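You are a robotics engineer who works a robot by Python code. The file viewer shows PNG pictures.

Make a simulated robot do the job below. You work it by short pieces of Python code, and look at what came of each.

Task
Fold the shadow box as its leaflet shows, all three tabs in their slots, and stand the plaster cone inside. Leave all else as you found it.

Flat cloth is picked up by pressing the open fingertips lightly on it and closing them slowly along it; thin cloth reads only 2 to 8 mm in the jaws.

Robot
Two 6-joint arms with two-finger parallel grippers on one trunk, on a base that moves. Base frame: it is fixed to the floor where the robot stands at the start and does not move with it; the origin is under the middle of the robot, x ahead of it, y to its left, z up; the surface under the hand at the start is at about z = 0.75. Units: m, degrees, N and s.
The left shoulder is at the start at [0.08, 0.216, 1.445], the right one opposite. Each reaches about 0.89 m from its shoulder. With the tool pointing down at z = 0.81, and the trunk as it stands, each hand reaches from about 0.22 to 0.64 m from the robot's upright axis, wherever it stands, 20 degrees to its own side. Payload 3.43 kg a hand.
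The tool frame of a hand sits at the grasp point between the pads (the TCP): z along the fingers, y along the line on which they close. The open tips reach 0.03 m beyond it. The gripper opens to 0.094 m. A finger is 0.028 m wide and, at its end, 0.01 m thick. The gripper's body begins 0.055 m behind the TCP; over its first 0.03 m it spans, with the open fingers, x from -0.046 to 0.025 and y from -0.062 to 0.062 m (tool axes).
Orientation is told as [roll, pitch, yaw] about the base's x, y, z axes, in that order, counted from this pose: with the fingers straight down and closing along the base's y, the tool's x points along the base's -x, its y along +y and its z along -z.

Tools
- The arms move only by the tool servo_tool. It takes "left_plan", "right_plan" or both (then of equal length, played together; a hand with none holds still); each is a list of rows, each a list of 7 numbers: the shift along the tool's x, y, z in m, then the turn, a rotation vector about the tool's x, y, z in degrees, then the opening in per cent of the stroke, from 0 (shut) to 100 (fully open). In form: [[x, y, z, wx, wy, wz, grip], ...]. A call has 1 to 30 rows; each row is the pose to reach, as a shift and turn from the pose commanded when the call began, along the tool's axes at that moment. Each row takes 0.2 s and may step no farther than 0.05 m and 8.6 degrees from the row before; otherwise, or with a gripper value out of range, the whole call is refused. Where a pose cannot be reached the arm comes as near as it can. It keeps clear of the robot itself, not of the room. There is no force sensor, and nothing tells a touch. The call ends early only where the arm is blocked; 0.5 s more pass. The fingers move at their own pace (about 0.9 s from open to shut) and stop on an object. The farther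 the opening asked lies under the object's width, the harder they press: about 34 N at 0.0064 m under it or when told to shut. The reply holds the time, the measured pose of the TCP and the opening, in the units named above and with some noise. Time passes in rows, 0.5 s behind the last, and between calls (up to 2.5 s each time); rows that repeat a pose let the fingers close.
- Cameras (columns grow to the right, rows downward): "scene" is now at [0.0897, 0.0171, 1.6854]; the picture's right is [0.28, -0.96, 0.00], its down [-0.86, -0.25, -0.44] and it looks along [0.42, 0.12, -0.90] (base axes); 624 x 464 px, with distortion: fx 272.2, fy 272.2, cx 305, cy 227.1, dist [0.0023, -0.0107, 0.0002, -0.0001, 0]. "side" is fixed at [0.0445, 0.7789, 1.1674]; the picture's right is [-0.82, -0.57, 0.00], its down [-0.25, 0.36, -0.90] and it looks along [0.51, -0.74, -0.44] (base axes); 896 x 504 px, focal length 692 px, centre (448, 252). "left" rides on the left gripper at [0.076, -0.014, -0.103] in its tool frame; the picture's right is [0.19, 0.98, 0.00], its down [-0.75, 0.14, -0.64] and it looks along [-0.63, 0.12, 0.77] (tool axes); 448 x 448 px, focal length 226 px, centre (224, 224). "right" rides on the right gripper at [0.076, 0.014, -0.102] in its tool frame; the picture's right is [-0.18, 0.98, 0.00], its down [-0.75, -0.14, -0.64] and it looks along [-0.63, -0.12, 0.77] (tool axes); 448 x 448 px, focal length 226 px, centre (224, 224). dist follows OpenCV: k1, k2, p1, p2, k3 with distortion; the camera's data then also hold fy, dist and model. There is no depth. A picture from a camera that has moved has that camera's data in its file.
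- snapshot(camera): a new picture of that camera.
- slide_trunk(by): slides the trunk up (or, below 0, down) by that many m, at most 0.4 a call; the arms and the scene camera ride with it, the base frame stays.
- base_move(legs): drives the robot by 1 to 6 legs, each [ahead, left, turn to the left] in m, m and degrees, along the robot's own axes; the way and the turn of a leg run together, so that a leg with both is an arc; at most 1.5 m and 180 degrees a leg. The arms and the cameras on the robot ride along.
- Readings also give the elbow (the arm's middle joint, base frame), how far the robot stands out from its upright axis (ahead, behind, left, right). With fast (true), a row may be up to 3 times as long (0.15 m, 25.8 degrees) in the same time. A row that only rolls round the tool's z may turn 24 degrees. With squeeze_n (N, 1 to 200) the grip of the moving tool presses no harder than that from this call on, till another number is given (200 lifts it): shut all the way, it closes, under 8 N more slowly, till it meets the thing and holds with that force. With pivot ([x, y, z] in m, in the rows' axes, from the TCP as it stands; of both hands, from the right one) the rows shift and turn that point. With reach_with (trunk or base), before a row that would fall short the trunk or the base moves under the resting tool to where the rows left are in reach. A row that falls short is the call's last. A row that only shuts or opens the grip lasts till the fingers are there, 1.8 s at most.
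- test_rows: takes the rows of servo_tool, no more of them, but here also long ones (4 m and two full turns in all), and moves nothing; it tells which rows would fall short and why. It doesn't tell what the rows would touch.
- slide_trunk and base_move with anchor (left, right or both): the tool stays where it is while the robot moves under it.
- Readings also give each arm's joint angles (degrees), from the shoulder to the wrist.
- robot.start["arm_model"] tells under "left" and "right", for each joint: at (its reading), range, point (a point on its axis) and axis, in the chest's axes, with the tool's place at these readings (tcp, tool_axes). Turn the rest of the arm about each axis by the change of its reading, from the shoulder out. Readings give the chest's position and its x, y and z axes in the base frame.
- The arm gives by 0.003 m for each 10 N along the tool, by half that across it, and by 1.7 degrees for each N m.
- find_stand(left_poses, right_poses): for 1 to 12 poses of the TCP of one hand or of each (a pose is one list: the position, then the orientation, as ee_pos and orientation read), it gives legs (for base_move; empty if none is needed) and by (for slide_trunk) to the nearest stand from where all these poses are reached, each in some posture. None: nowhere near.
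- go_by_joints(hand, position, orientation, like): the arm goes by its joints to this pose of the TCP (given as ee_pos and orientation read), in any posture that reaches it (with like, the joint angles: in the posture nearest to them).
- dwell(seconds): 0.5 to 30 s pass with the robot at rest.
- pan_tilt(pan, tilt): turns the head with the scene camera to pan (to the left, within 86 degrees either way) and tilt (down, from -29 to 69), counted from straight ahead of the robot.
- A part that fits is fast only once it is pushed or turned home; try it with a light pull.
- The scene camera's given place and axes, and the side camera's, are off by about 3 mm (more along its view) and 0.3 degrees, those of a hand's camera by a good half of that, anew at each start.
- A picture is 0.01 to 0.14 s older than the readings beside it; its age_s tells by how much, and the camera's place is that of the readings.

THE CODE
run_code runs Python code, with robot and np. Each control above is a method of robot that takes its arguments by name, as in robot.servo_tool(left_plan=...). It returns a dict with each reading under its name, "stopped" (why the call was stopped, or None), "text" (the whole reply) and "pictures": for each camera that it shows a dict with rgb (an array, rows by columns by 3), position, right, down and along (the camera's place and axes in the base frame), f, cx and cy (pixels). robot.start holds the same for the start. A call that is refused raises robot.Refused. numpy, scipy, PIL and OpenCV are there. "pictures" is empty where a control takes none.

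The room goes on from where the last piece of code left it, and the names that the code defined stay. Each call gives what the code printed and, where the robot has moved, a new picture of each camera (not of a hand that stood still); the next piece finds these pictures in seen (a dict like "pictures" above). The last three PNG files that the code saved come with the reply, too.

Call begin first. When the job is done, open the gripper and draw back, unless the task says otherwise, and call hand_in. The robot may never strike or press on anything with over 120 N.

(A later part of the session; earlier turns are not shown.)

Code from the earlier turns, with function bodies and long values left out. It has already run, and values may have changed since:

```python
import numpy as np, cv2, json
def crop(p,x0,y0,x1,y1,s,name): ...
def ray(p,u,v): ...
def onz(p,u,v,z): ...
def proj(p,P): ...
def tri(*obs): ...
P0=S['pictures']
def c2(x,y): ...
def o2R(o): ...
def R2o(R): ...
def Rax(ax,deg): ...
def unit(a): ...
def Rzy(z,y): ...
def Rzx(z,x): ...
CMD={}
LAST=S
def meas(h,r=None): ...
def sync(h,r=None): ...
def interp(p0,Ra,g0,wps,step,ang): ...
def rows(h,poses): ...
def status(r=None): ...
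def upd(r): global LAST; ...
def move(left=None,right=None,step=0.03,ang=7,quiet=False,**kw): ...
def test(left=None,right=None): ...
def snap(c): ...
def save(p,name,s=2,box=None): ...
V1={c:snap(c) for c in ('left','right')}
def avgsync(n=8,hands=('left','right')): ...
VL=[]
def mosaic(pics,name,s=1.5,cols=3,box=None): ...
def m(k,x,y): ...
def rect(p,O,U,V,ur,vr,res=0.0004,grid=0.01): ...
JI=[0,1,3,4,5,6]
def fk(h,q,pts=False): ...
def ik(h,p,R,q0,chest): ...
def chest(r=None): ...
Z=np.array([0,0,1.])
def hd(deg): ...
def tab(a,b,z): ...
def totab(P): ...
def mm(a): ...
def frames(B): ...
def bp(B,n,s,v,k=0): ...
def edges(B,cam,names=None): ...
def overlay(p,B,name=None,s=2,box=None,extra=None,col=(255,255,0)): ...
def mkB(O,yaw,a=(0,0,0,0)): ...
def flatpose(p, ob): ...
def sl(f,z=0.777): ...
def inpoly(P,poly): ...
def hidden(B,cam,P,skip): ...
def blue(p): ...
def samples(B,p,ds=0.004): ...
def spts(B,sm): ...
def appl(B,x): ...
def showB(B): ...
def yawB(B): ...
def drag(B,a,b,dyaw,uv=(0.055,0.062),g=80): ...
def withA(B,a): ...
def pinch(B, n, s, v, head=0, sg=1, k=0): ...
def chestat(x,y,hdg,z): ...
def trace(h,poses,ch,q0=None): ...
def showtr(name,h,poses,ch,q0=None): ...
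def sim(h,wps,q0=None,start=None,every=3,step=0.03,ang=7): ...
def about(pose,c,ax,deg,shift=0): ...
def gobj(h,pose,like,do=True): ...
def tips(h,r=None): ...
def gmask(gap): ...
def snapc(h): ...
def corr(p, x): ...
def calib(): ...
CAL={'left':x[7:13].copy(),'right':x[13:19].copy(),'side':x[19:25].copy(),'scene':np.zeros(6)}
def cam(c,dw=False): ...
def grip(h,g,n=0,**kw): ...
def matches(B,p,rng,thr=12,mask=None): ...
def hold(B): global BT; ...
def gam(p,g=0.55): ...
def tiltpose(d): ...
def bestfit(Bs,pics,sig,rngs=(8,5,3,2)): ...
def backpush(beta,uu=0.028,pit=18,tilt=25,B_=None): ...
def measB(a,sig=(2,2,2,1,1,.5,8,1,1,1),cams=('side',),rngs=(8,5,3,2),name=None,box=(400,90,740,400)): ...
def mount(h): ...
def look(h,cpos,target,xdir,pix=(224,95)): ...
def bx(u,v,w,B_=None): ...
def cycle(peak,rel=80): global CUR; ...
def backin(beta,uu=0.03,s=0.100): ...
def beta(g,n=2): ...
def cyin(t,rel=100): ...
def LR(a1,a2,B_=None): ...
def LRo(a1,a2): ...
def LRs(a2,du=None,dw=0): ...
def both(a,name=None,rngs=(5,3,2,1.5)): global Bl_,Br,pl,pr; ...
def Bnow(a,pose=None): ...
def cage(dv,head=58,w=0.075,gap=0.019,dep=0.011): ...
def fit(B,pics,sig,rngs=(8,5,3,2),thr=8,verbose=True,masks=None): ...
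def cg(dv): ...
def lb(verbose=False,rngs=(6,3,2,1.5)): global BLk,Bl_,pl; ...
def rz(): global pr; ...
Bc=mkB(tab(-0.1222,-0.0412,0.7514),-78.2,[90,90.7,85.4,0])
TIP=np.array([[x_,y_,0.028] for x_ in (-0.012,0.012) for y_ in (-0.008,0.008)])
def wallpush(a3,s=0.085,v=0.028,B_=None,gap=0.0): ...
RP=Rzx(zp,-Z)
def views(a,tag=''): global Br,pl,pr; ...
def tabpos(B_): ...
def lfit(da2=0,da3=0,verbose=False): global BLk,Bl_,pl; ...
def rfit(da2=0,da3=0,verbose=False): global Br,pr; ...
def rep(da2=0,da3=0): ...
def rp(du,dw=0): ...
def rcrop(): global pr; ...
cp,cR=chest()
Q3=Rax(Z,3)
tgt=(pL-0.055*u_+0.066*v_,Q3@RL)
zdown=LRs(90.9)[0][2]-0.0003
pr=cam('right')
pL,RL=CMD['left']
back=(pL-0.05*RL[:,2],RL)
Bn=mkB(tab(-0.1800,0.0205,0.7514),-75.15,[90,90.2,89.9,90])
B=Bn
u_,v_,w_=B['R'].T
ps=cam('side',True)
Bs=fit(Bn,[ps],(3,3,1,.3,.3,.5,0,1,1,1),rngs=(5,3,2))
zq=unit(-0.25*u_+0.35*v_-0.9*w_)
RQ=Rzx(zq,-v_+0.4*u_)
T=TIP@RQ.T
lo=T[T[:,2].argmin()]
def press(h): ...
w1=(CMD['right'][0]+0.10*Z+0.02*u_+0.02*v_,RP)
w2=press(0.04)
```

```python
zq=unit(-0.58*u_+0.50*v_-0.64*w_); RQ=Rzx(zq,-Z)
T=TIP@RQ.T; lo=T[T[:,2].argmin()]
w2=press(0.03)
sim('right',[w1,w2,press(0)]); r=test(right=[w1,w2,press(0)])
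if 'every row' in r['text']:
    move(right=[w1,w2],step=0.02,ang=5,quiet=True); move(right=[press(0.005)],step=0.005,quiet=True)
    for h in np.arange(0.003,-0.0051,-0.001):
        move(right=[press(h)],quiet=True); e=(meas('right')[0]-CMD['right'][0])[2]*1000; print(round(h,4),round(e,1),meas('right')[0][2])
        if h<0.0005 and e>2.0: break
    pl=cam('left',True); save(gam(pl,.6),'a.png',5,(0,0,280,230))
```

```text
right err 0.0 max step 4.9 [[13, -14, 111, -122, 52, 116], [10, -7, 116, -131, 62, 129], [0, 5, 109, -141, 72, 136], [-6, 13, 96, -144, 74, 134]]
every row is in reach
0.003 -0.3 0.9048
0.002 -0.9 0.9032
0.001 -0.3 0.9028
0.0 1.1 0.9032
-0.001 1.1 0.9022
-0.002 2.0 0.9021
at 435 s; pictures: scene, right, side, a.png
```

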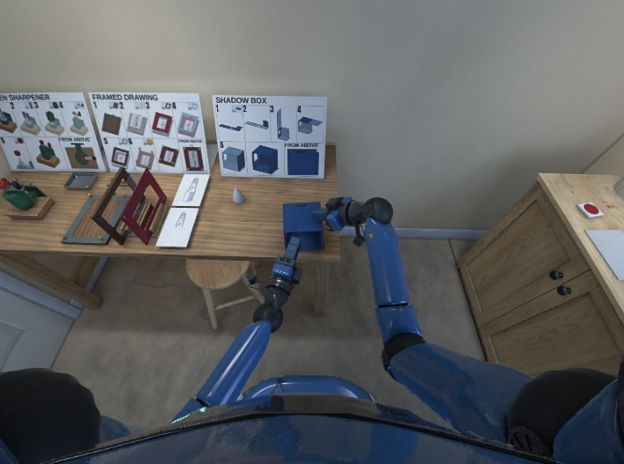

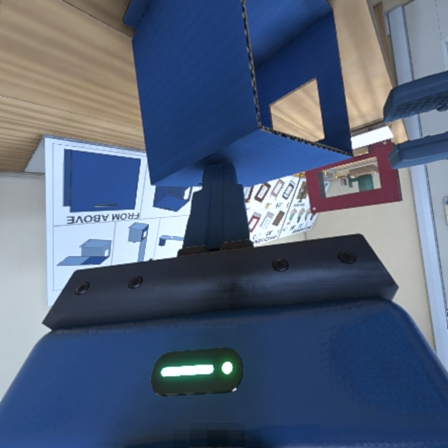

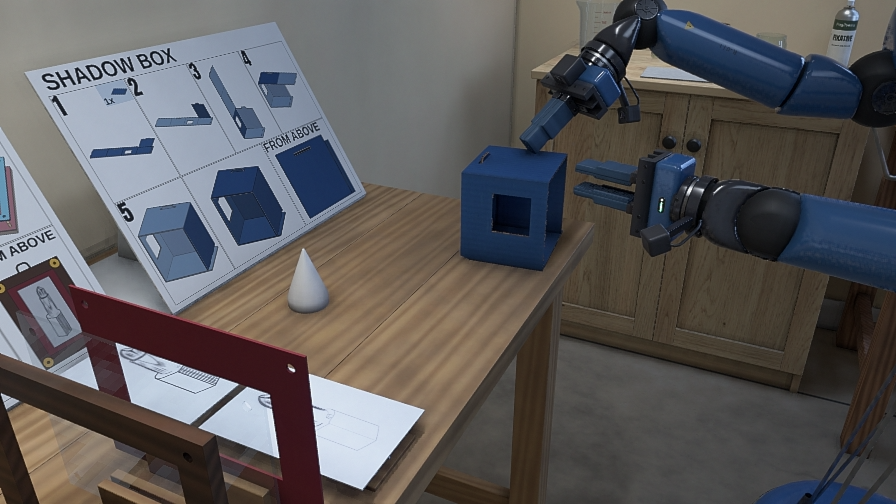

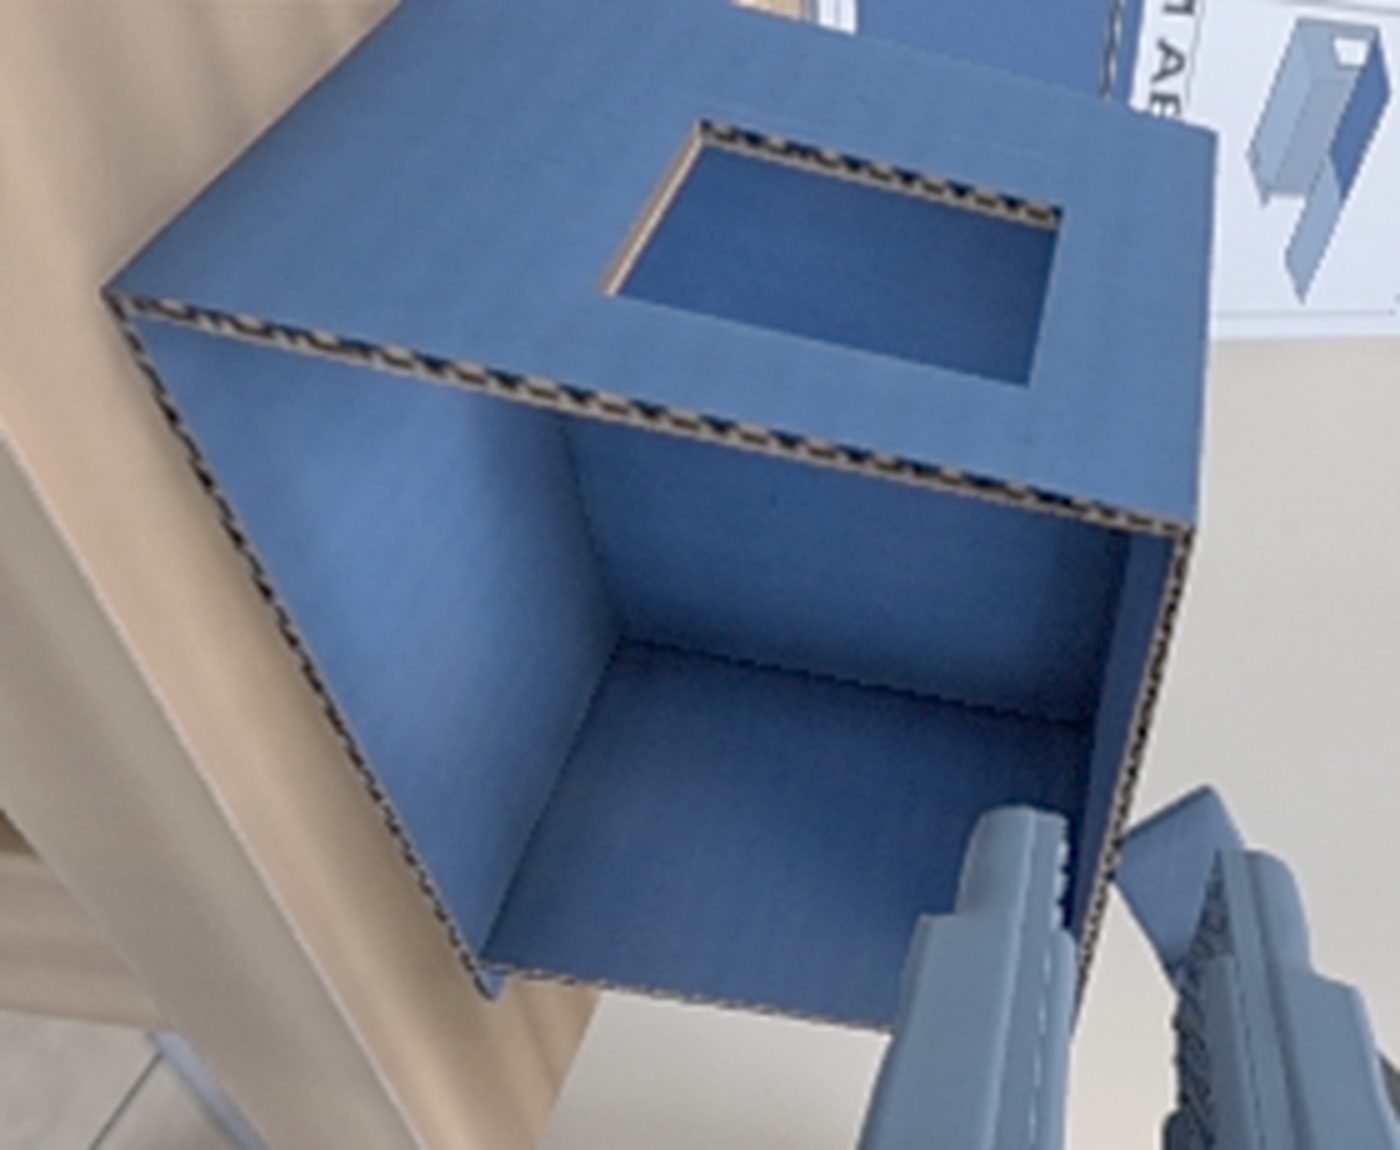

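```python
upd(robot.dwell(seconds=3))
move(right=[press(0.004),press(0.04)],step=0.006,quiet=True)
va=look('right',bx(0.19,-0.04,0.235),bx(0.06,0.09,0.11),-Z,(224,110))
vb=look('right',bx(0.255,-0.025,0.035),bx(0.12,0.05,0.01),-Z,(224,80))
for p,R in (va,vb): print((p+0.03*R[:,2]-B['O'])@B['R'],R2o(R))
mid=(vb[0]+0.08*Z+0.015*u_,vb[1])
sim('right',[va,mid,vb]); r=test(right=[va,mid,vb])
```

```text
[0.0929 0.0676 0.1891] [  2.4238 -42.8447  59.85  ]
[0.1307 0.0554 0.0694] [  1.3398 -73.5009  75.7954]
right err 0.0 max step 10.2 [[-7, 18, 100, -149, 83, 142], [-1, 17, 96, -135, 79, 131], [8, 16, 80, -109, 77, 101], [7, 18, 63, -104, 71, 87]]
every row is in reach
at 439 s; pictures: scene, right, side
```

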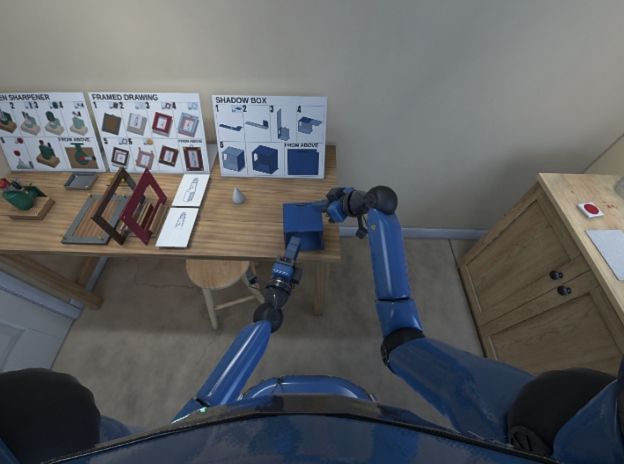

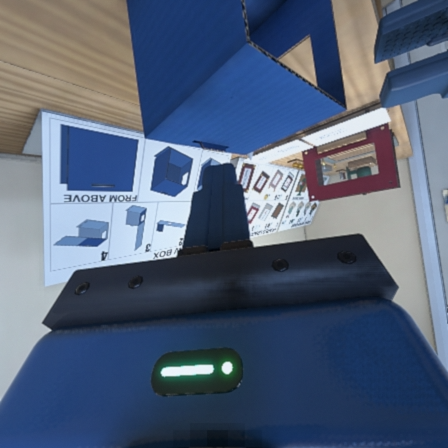

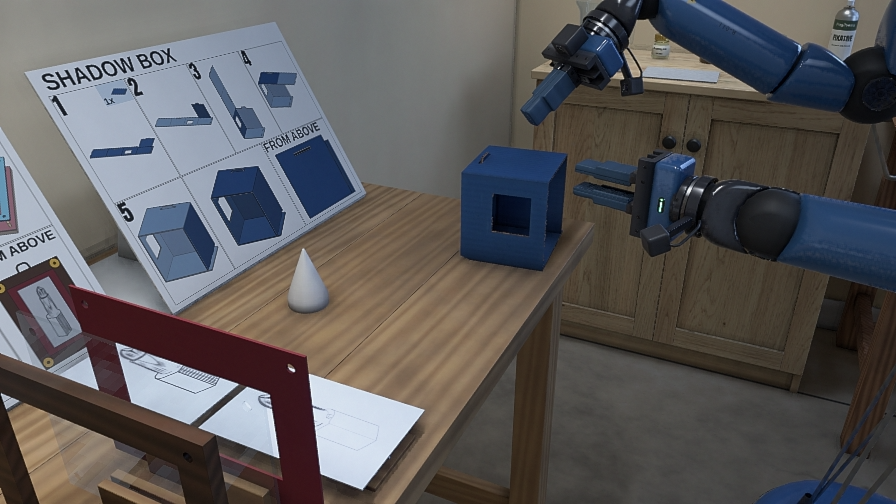

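```python
vb=look('right',bx(0.277,-0.022,0.04),bx(0.12,0.05,0.01),-Z,(224,80)); print((vb[0]+0.03*vb[1][:,2]-B['O'])@B['R'])
mid=(vb[0]+0.09*Z+0.005*u_,vb[1])
move(right=[va],step=0.02,quiet=True); pa=cam('right',True)
move(right=[mid,vb],step=0.015,quiet=True); pb=cam('right',True)
Bf=fit(Bn,[pb],(3,3,3,.5,.5,.5,0,1,1,1),rngs=(5,3,2,1.5)); print(tabpos(Bf))
save(gam(pa,.6),'a.png',5,(100,0,380,200)); save(gam(pb,.55),'b.png',6,(130,20,350,200))
```

```text
[0.1465 0.0487 0.0727]
fit dx [ 0.8   2.56  0.75 -0.33 -0.2   0.18  0.    0.33 -0.67  1.21] sd [0.16 0.83 0.16 0.13 0.09 0.08 0.   0.38 0.41 0.38] med 0.13 {'floor': 60, 'left': 16, 'roof': 22, 'right': 31}
  O(table) [-0.1822  0.0215  0.7517] rpy [  0.11  -0.37 -74.97] ang [90.   90.53 89.23 91.21]
[119.   -0.8]
at 444 s; pictures: scene, right, side, a.png, b.png
```

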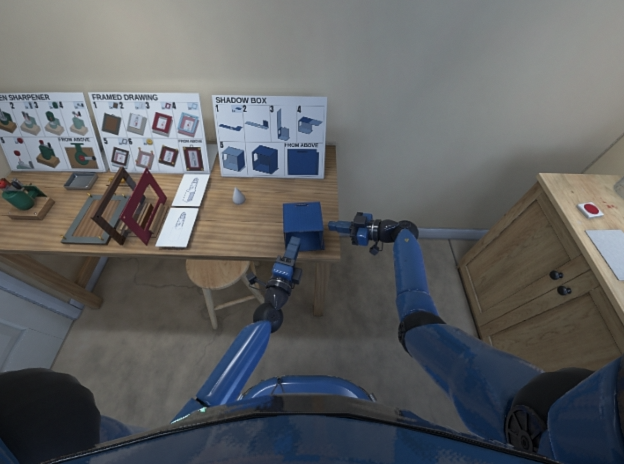

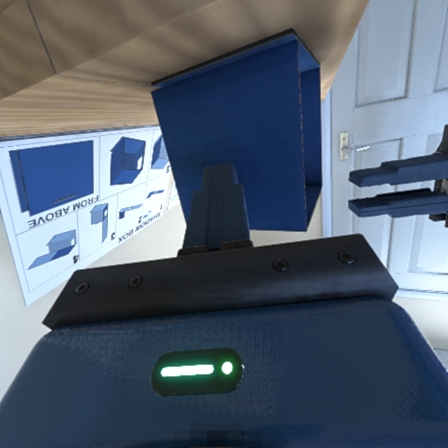

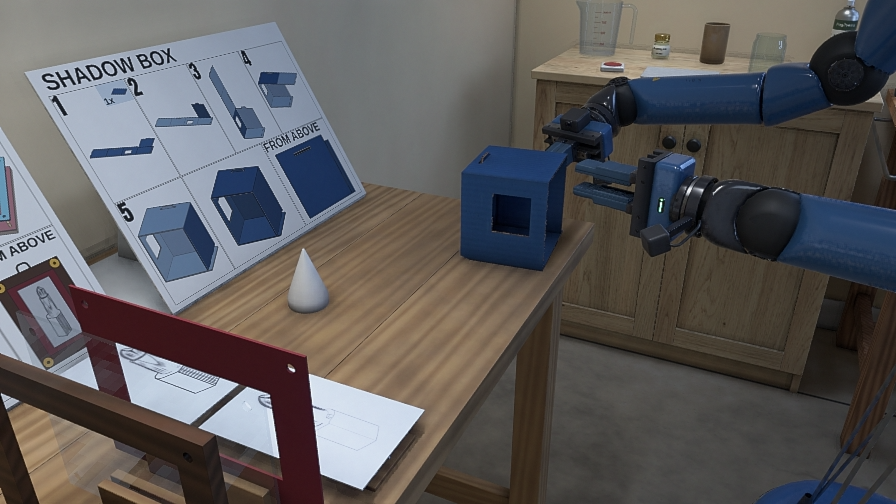

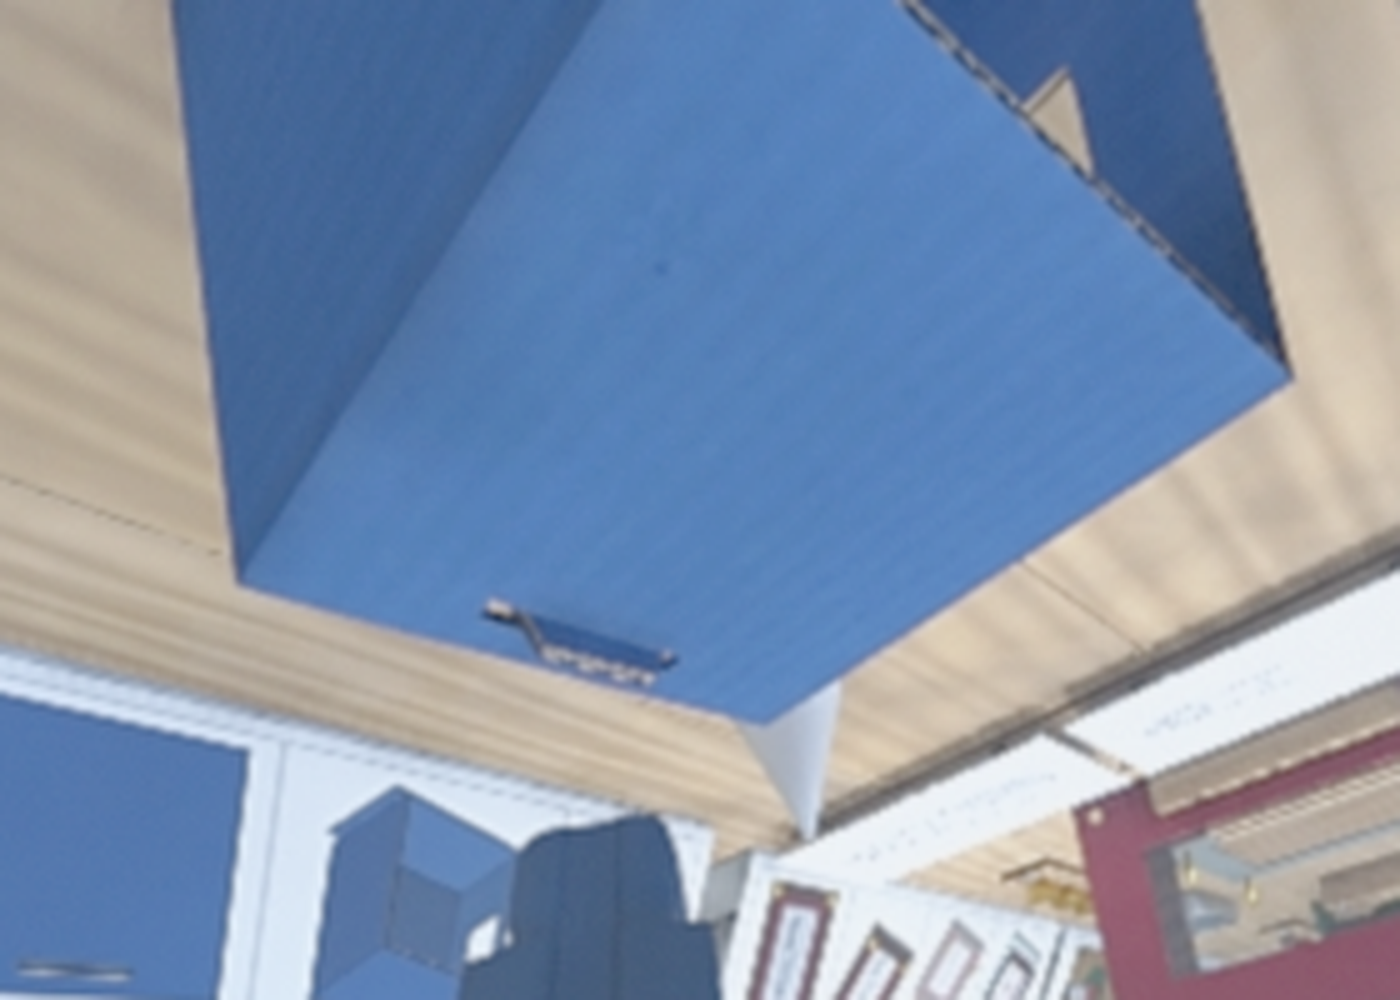

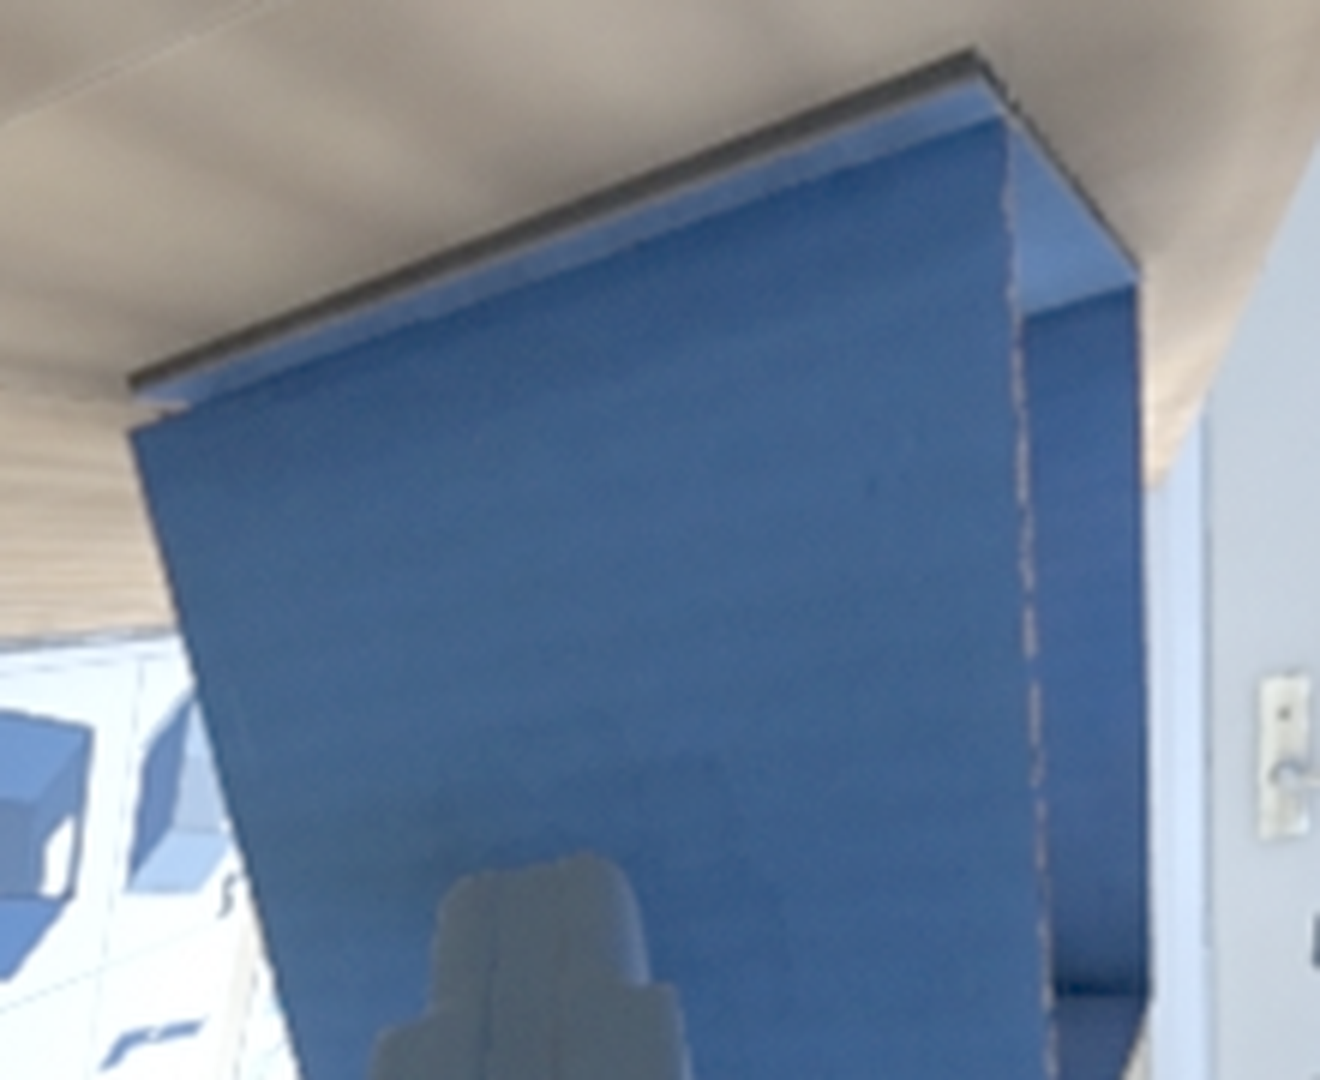

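```python
obs=look('right',bx(0.235,-0.155,0.04),bx(0.06,0.04,0.035),-Z,(224,85))
print((obs[0]+0.03*obs[1][:,2]-B['O'])@B['R'],R2o(obs[1]))
park=(obs[0]+0.10*Z+0.04*u_+0.03*v_,obs[1])
w1=(vb[0]+0.05*u_-0.02*v_+0.03*Z,vb[1])
sim('right',[w1,park]); r=test(right=[w1,park])
if 'every row' in r['text']: move(right=[w1,park],step=0.02,quiet=True)
ps=cam('side')
obsv=[(corr(p,CAL['left']),x_,y_) for p,x_,y_ in (m(2,712,819),(V1['left'],666/2.5-0.3,611/2.5-0.3),(P0['left'],499/2.5-0.3,623/2.5-0.3))]
apex,e=tri(*obsv,(ps,303.5,247.5)); print(apex,e,totab(apex))
th=np.linspace(0,2*np.pi,24,endpoint=False)
def conepts(c,r=0.023,h=0.072,z0=0.75): return np.vstack([np.stack([c[0]+r*np.cos(th),c[1]+r*np.sin(th),z0+0*th],1),[[c[0],c[1],z0+h]]])
overlay(ps,None,'a.png',10,(270,235,345,325),extra=conepts(apex))
overlay(corr(VL[2],CAL['left']),None,'b.png',9,(335,140,435,235),extra=conepts(apex))
```

```text
[ 0.147  -0.0428  0.0926] [  1.5095 -80.7076  56.7559]
right err 0.0 max step 11.4 [[11, 19, 64, -106, 80, 87], [16, 12, 81, -106, 81, 96], [13, -4, 108, -108, 64, 111]]
every row is in reach
[0.5886 0.2872 0.8235] [0.000206530890092138, 0.00043730023935694, 0.000676688254568312, 0.0008417601716006421] [-0.3781  0.2443  0.8235]
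at 446 s; pictures: scene, right, side, a.png, b.png
```

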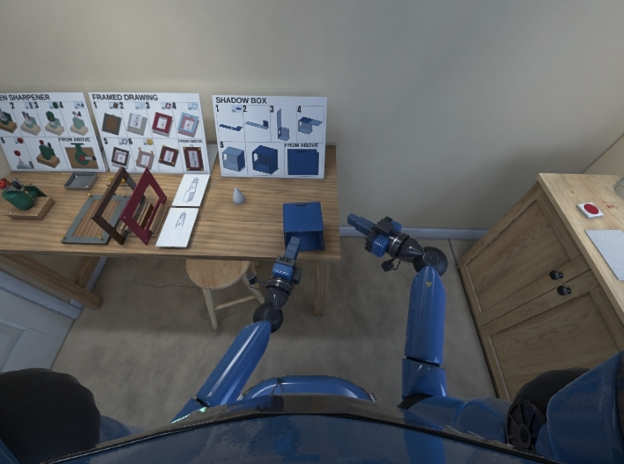

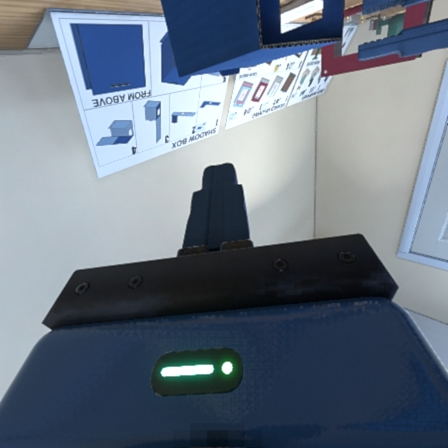

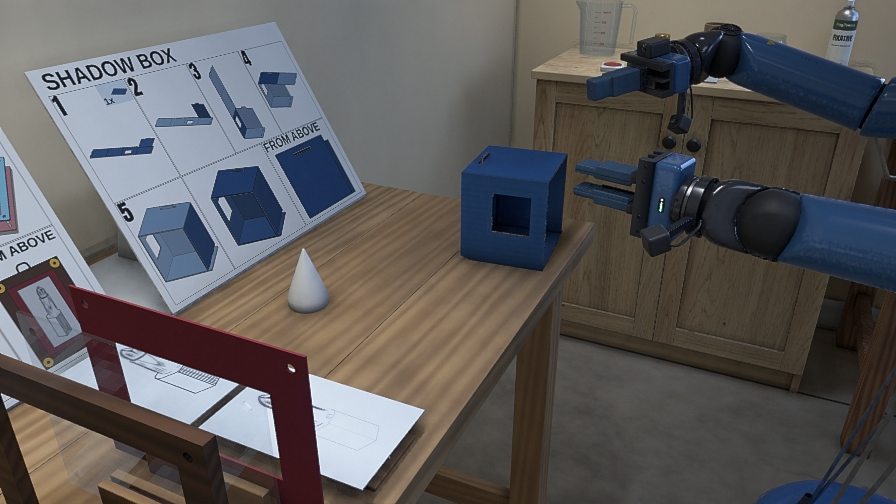

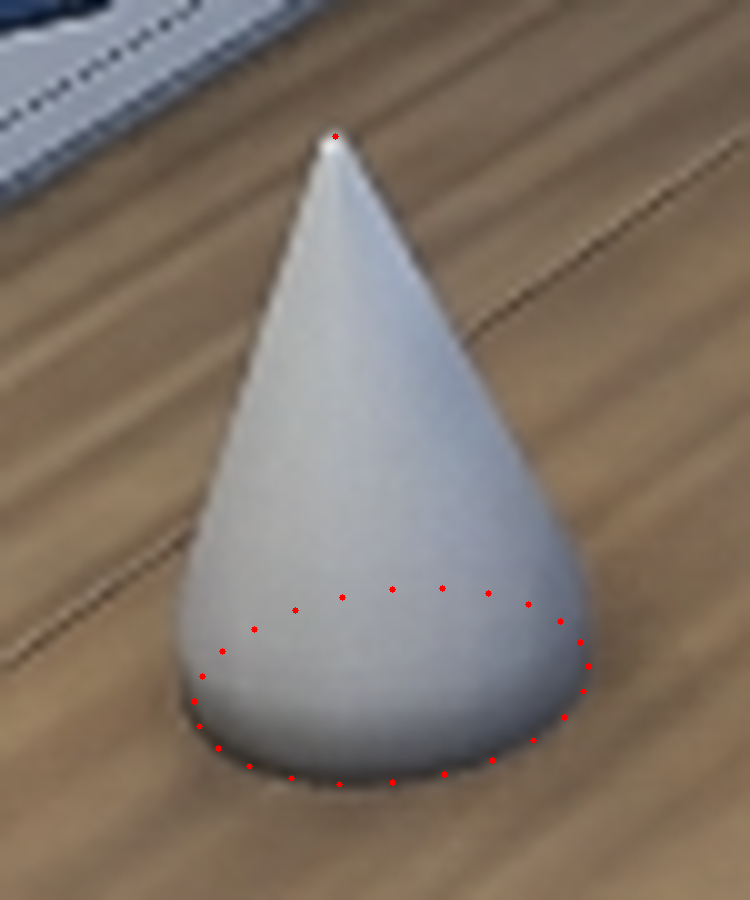

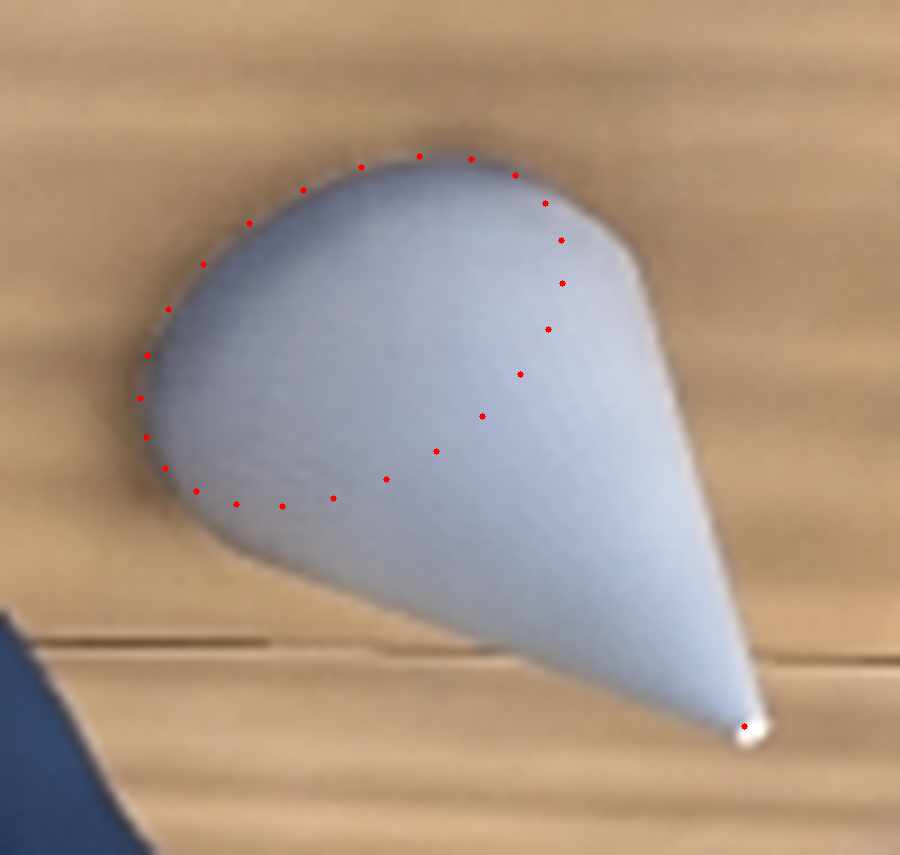

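```python
PIT=25
def coneR(head): return Rzx(hd(head)*np.cos(np.radians(PIT))-Z*np.sin(np.radians(PIT)),Z)
def conepose(c,head,zc):
    R=coneR(head); corner=np.r_[c[:2],zc]+0.009*hd(head)
    return corner-R@np.array([-0.014,0,0.03]),R
HP=36; HB=yawB(B)+90
ch2=(chest()[0]-0.08*Z,chest()[1])
cpick=conepose(apex,HP,0.753); cplace=conepose(bx(0.06,0.05,0),HB,0.756)
free=(tab(-0.36,-0.03,0.95),coneR(40))
def off(ps_,d): return (ps_[0]+d,ps_[1])
for seed in ([-10,-5,0,110,100,35,85],[-10,-5,0,110,-80,-35,-95]):
    q,e=ik('left',*free,seed,chest()); print(np.round(q),e)
    wps=[off(cpick,-0.06*hd(HP)+0.05*Z),cpick,off(cpick,0.04*Z),(tab(-0.30,0.0,0.82),coneR(30)),off(cplace,-0.10*v_+0.012*Z),cplace]
    ps_=[(p,R) for p,R,g in interp(free[0]-0.08*Z,free[1],0,wps,0.03,6)]
    Q,E=trace('left',ps_,ch2,q); print(round(max(E),1),np.round(Q[::3][:,JI]).astype(int).tolist(),np.round(Q[-1]))
    gobj('left',free,q,do=False)
```

```text
[-12. -10.   0. 124. 138.  63.  42.] 4.28267813343997e-05
0.0 [[-11, -6, 119, 139, 61, 42], [-10, 5, 104, 140, 56, 42], [-8, 16, 86, 139, 50, 45], [-6, 27, 63, 132, 38, 55], [-5, 30, 62, 135, 39, 51], [-7, 16, 84, 140, 46, 44], [-11, 3, 100, 141, 50, 43], [-17, -8, 113, 138, 53, 45], [-29, -8, 111, 133, 55, 52], [-40, -6, 106, 129, 57, 57], [-38, 1, 97, 131, 52, 56]] [-33.   7.   0.  89. 133.  47.  54.]
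target q [-12. -10.   0. 124. 138.  63.  42.] err 0.0
  tip(table) [-0.1398 -0.0072  0.8724]
  tip(table) [-0.1947  0.0137  0.9165]
  tip(table) [-0.2516  0.0229  0.9443]
  tip(table) [-0.3028  0.0226  0.9565]
  tip(table) [-0.3423  0.0158  0.956 ]
  tip(table) [-0.3664  0.0054  0.9478]
  tip(table) [-0.3738 -0.0066  0.9373]
[ -12.  -10.    0.  124.  -42.  -63. -138.] 4.2782972624292166e-05
0.0 [[-11, -6, 119, -41, -61, -138], [-10, 5, 104, -40, -56, -138], [-8, 16, 86, -41, -50, -135], [-6, 27, 63, -48, -38, -125], [-5, 30, 62, -45, -39, -129], [-7, 16, 84, -40, -46, -136], [-11, 3, 100, -39, -50, -137], [-17, -8, 113, -42, -53, -134], [-29, -8, 111, -47, -55, -128], [-40, -6, 106, -51, -57, -123], [-38, 1, 97, -49, -52, -124]] [ -33.    7.    0.   89.  -48.  -47. -126.]
target q [ -12.  -10.    0.  124.  -42.  -63. -138.] err 0.0
  tip(table) [-0.1398 -0.0072  0.8724]
  tip(table) [-0.1134 -0.0046  0.8965]
  tip(table) [-0.1106 -0.0004  0.8992]
  tip(table) [-0.1382  0.0088  0.892 ]
  tip(table) [-0.197   0.0181  0.8893]
  tip(table) [-0.2802  0.017   0.9028]
  tip(table) [-0.3738 -0.0066  0.9373]
at 446 s; pictures: none, as the robot has not moved
```

```python
qm=np.array([-24,-25,0,116,55,14,-151.]); cp,cR=chest(); a_,b_=fk('left',qm); pm=(cp+cR@a_,cR@b_)
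gobj('left',pm,qm)
gobj('left',free,[-12,-10,0,124,-42,-63,-138])
r=robot.slide_trunk(by=-0.08);upd(r)
for h in CMD: CMD[h]=(CMD[h][0]-0.08*Z,CMD[h][1])
status()
```

```text
target q [ -24.  -25.    0.  116.   55.   14. -151.] err 0.0
  tip(table) [-0.1398 -0.0072  0.8724]
  tip(table) [-0.1498 -0.0137  0.8873]
  tip(table) [-0.1596 -0.0207  0.9027]
  tip(table) [-0.1693 -0.028   0.9184]
  tip(table) [-0.1788 -0.0358  0.9344]
  tip(table) [-0.1882 -0.044   0.9508]
  tip(table) [-0.1973 -0.0525  0.9675]
None
left [0.2974 0.0592 0.9629] [ 98.7   5.1 -90.4] gap 0.0186 err mm [ 1.3 -1.4  0.1] deg 0.3 q [-24.0, -25.1, 0.0, 116.2, 55.7, 13.8, -151.8]
right [ 0.4228 -0.1559  0.9488] [  2.2 -80.9  56.2] gap 0.0002 err mm [ 2.3 -1.6 -0.1] deg 0.3 q [13.6, -3.7, 0.0, 107.3, -107.1, 64.4, 110.1]
target q [ -12.  -10.    0.  124.  -42.  -63. -138.] err 0.0
  tip(table) [-0.1976 -0.053   0.9666]
  tip(table) [-0.163  -0.0428  0.97  ]
  tip(table) [-0.1524 -0.0298  0.9548]
  tip(table) [-0.1716 -0.0131  0.9327]
  tip(table) [-0.2205  0.0022  0.9166]
  tip(table) [-0.2922  0.0073  0.9166]
  tip(table) [-0.3738 -0.0066  0.9373]
None
left [0.3208 0.2239 0.9491] [   0.2   65.  -139.9] gap 0.0186 err mm [-0.2 -0.2 -0.9] deg 0.1 q [-11.8, -10.1, 0.0, 123.8, -41.6, -62.4, -137.8]
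right [ 0.4226 -0.1558  0.9489] [  2.1 -80.8  56.3] gap 0.0002 err mm [ 2.1 -1.5  0. ] deg 0.2 q [13.6, -3.7, 0.0, 107.3, -107.1, 64.4, 110.2]
left [0.3215 0.2252 0.8705] [   0.3   65.  -139.9] gap 0.0186 err mm [0.5 1.1 0.5] deg 0.2 q [-12.0, -10.0, 0.0, 124.1, -41.5, -62.8, -138.0]
right [ 0.4199 -0.1555  0.8687] [  1.9 -81.   56.6] gap 0.0002 err mm [-0.6 -1.2 -0.2] deg 0.4 q [13.6, -3.7, 0.0, 107.5, -107.3, 64.5, 110.5]
at 452 s; pictures: scene, right, left, side
```

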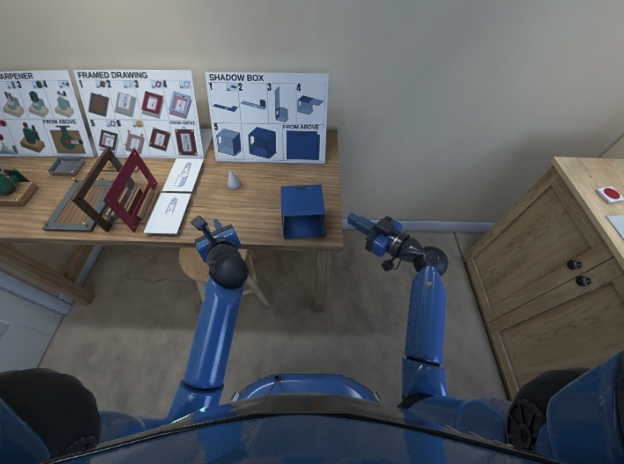

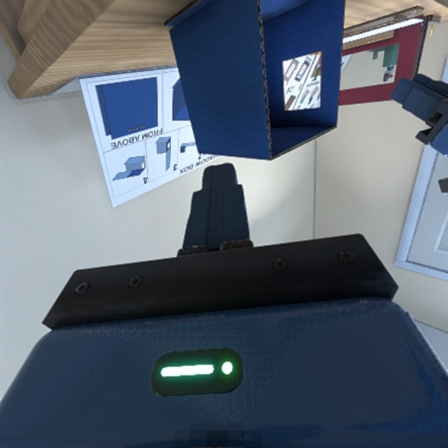

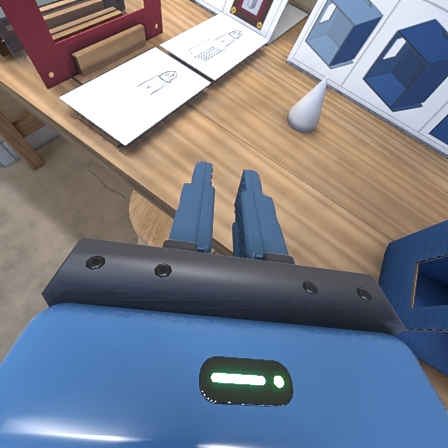

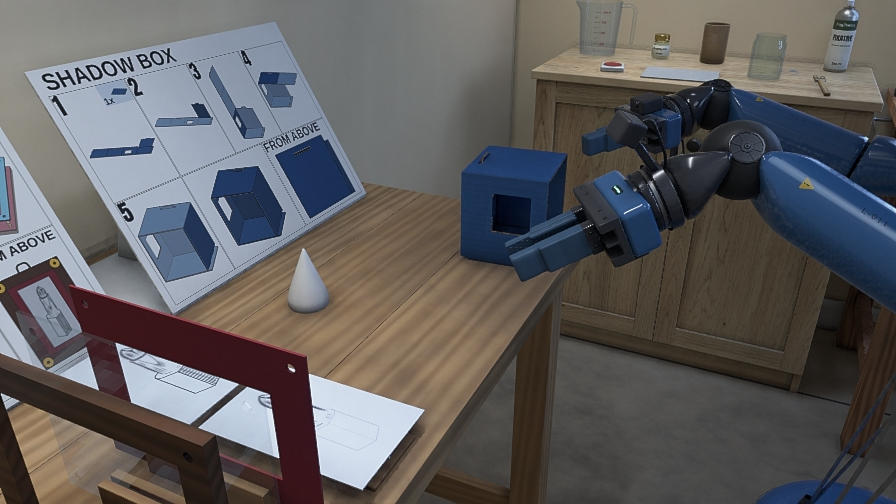

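```python
status()
print(cpick,cplace)
pL=cam('left'); pS=cam('scene'); pD=cam('side')
save(pL,'l.png',2); save(pS,'s.png',2); save(pD,'d.png',1)
```

```text
left [0.3215 0.2252 0.8705] [   0.3   65.  -139.9] gap 0.0186 err mm [0.5 1.1 0.5] deg 0.2 q [-12.0, -10.0, 0.0, 124.1, -41.5, -62.8, -138.0]
right [ 0.4199 -0.1555  0.8687] [  1.9 -81.   56.6] gap 0.0002 err mm [-0.6 -1.2 -0.2] deg 0.4 q [13.6, -3.7, 0.0, 107.5, -107.3, 64.5, 110.5]
(array([0.5787, 0.28  , 0.7784]), array([[ 0.3419,  0.5878,  0.7332],
       [ 0.2484, -0.809 ,  0.5327],
       [ 0.9063,  0.    , -0.4226]])) (array([0.4524, 0.0066, 0.7814]), array([[ 0.4085,  0.2563,  0.876 ],
       [ 0.1083, -0.9666,  0.2323],
       [ 0.9063, -0.    , -0.4226]]))
at 452 s; pictures: l.png, s.png, d.png
```

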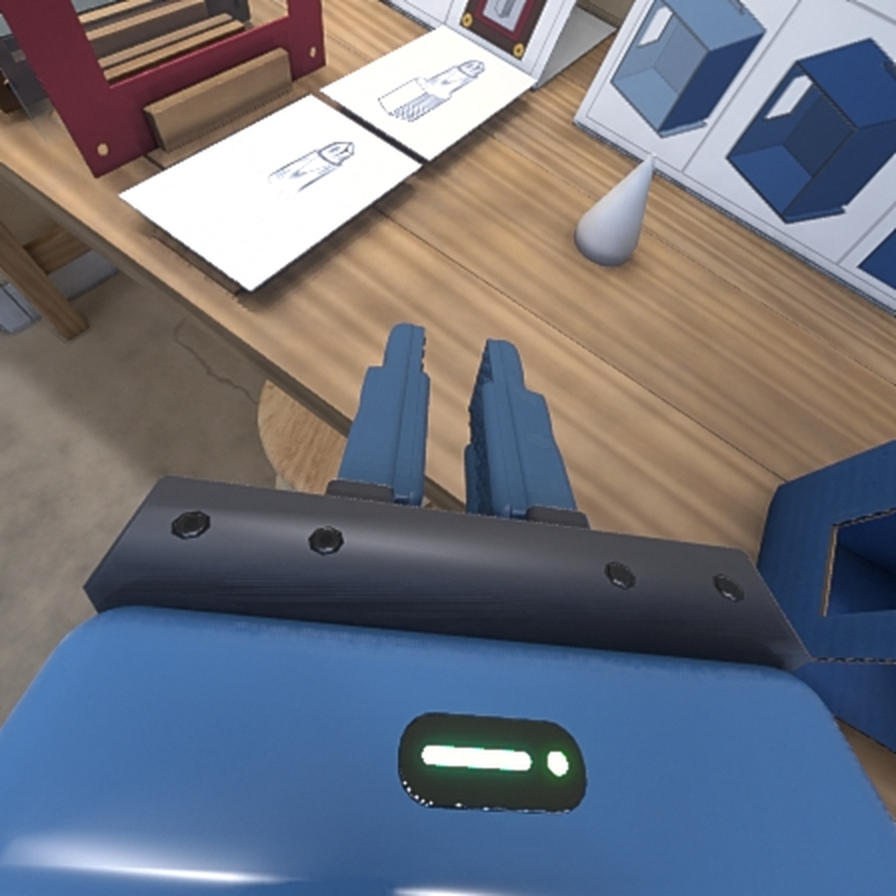

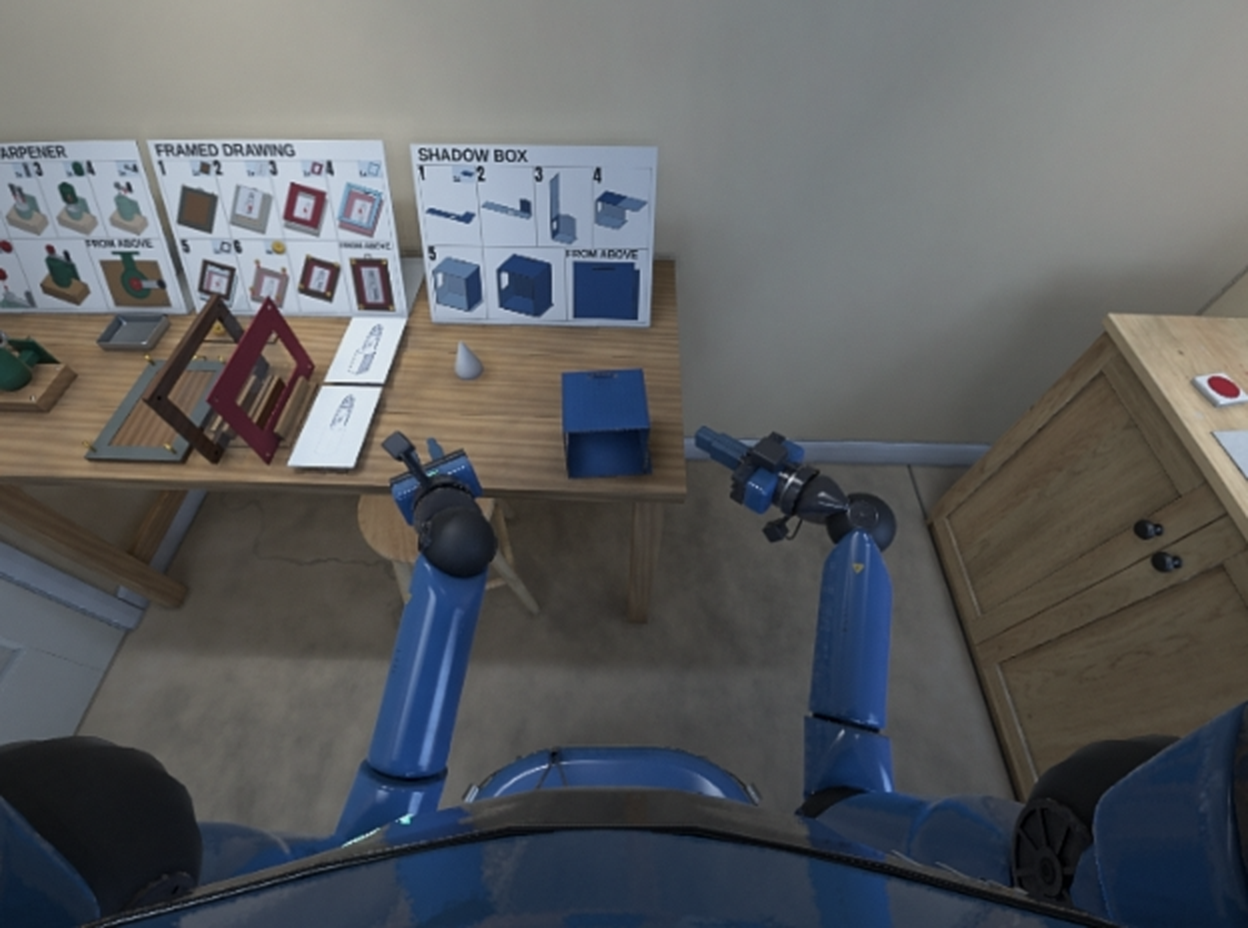

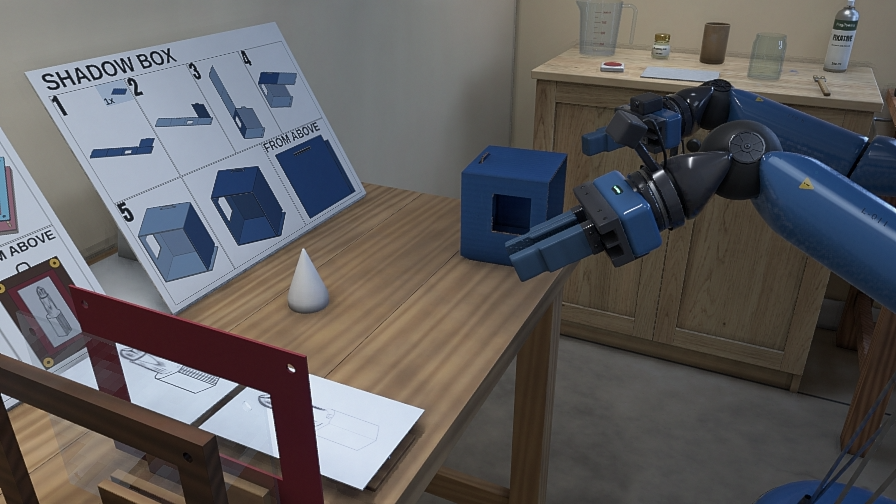

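```python
pre=off(cpick,-0.06*hd(HP)+0.03*Z)
sim('left',[pre,off(cpick,-0.04*hd(HP)+0.005*Z),cpick])
move(left=[(pre[0]+0.02*Z-0.08*hd(HP),pre[1],75),(pre[0],pre[1],75)],step=0.025)
pL=cam('left',True); pD=cam('side')
overlay(pL,None,'l.png',3,(100,40,380,300),extra=np.vstack([conepts(apex,0.0235,0.0735),tips('left')]))
overlay(pD,None,'d.png',3,(230,150,560,370),extra=np.vstack([conepts(apex,0.0235,0.0735),tips('left')]))
save(pL,'l2.png',2)
```

```text
left err 0.0 max step 7.7 [[-10, 1, 109, -41, -57, -137], [-9, 12, 90, -42, -50, -134], [-7, 22, 71, -46, -42, -127], [-5, 31, 53, -53, -34, -119]]
left [0.5296 0.2452 0.8075] [  -0.6   65.2 -144.4] gap 0.0704 err mm [-0.5  0.4 -0.9] deg 0.4 q [-8.1, 20.3, 0.0, 75.9, -44.8, -44.7, -129.7]
right [ 0.4203 -0.1552  0.8676] [  2.  -81.   56.3] gap 0.0002 err mm [-0.2 -0.9 -1.3] deg 0.3 q [13.6, -3.7, 0.0, 107.4, -107.2, 64.5, 110.4]
at 456 s; pictures: scene, left, side, l.png, d.png, l2.png
```

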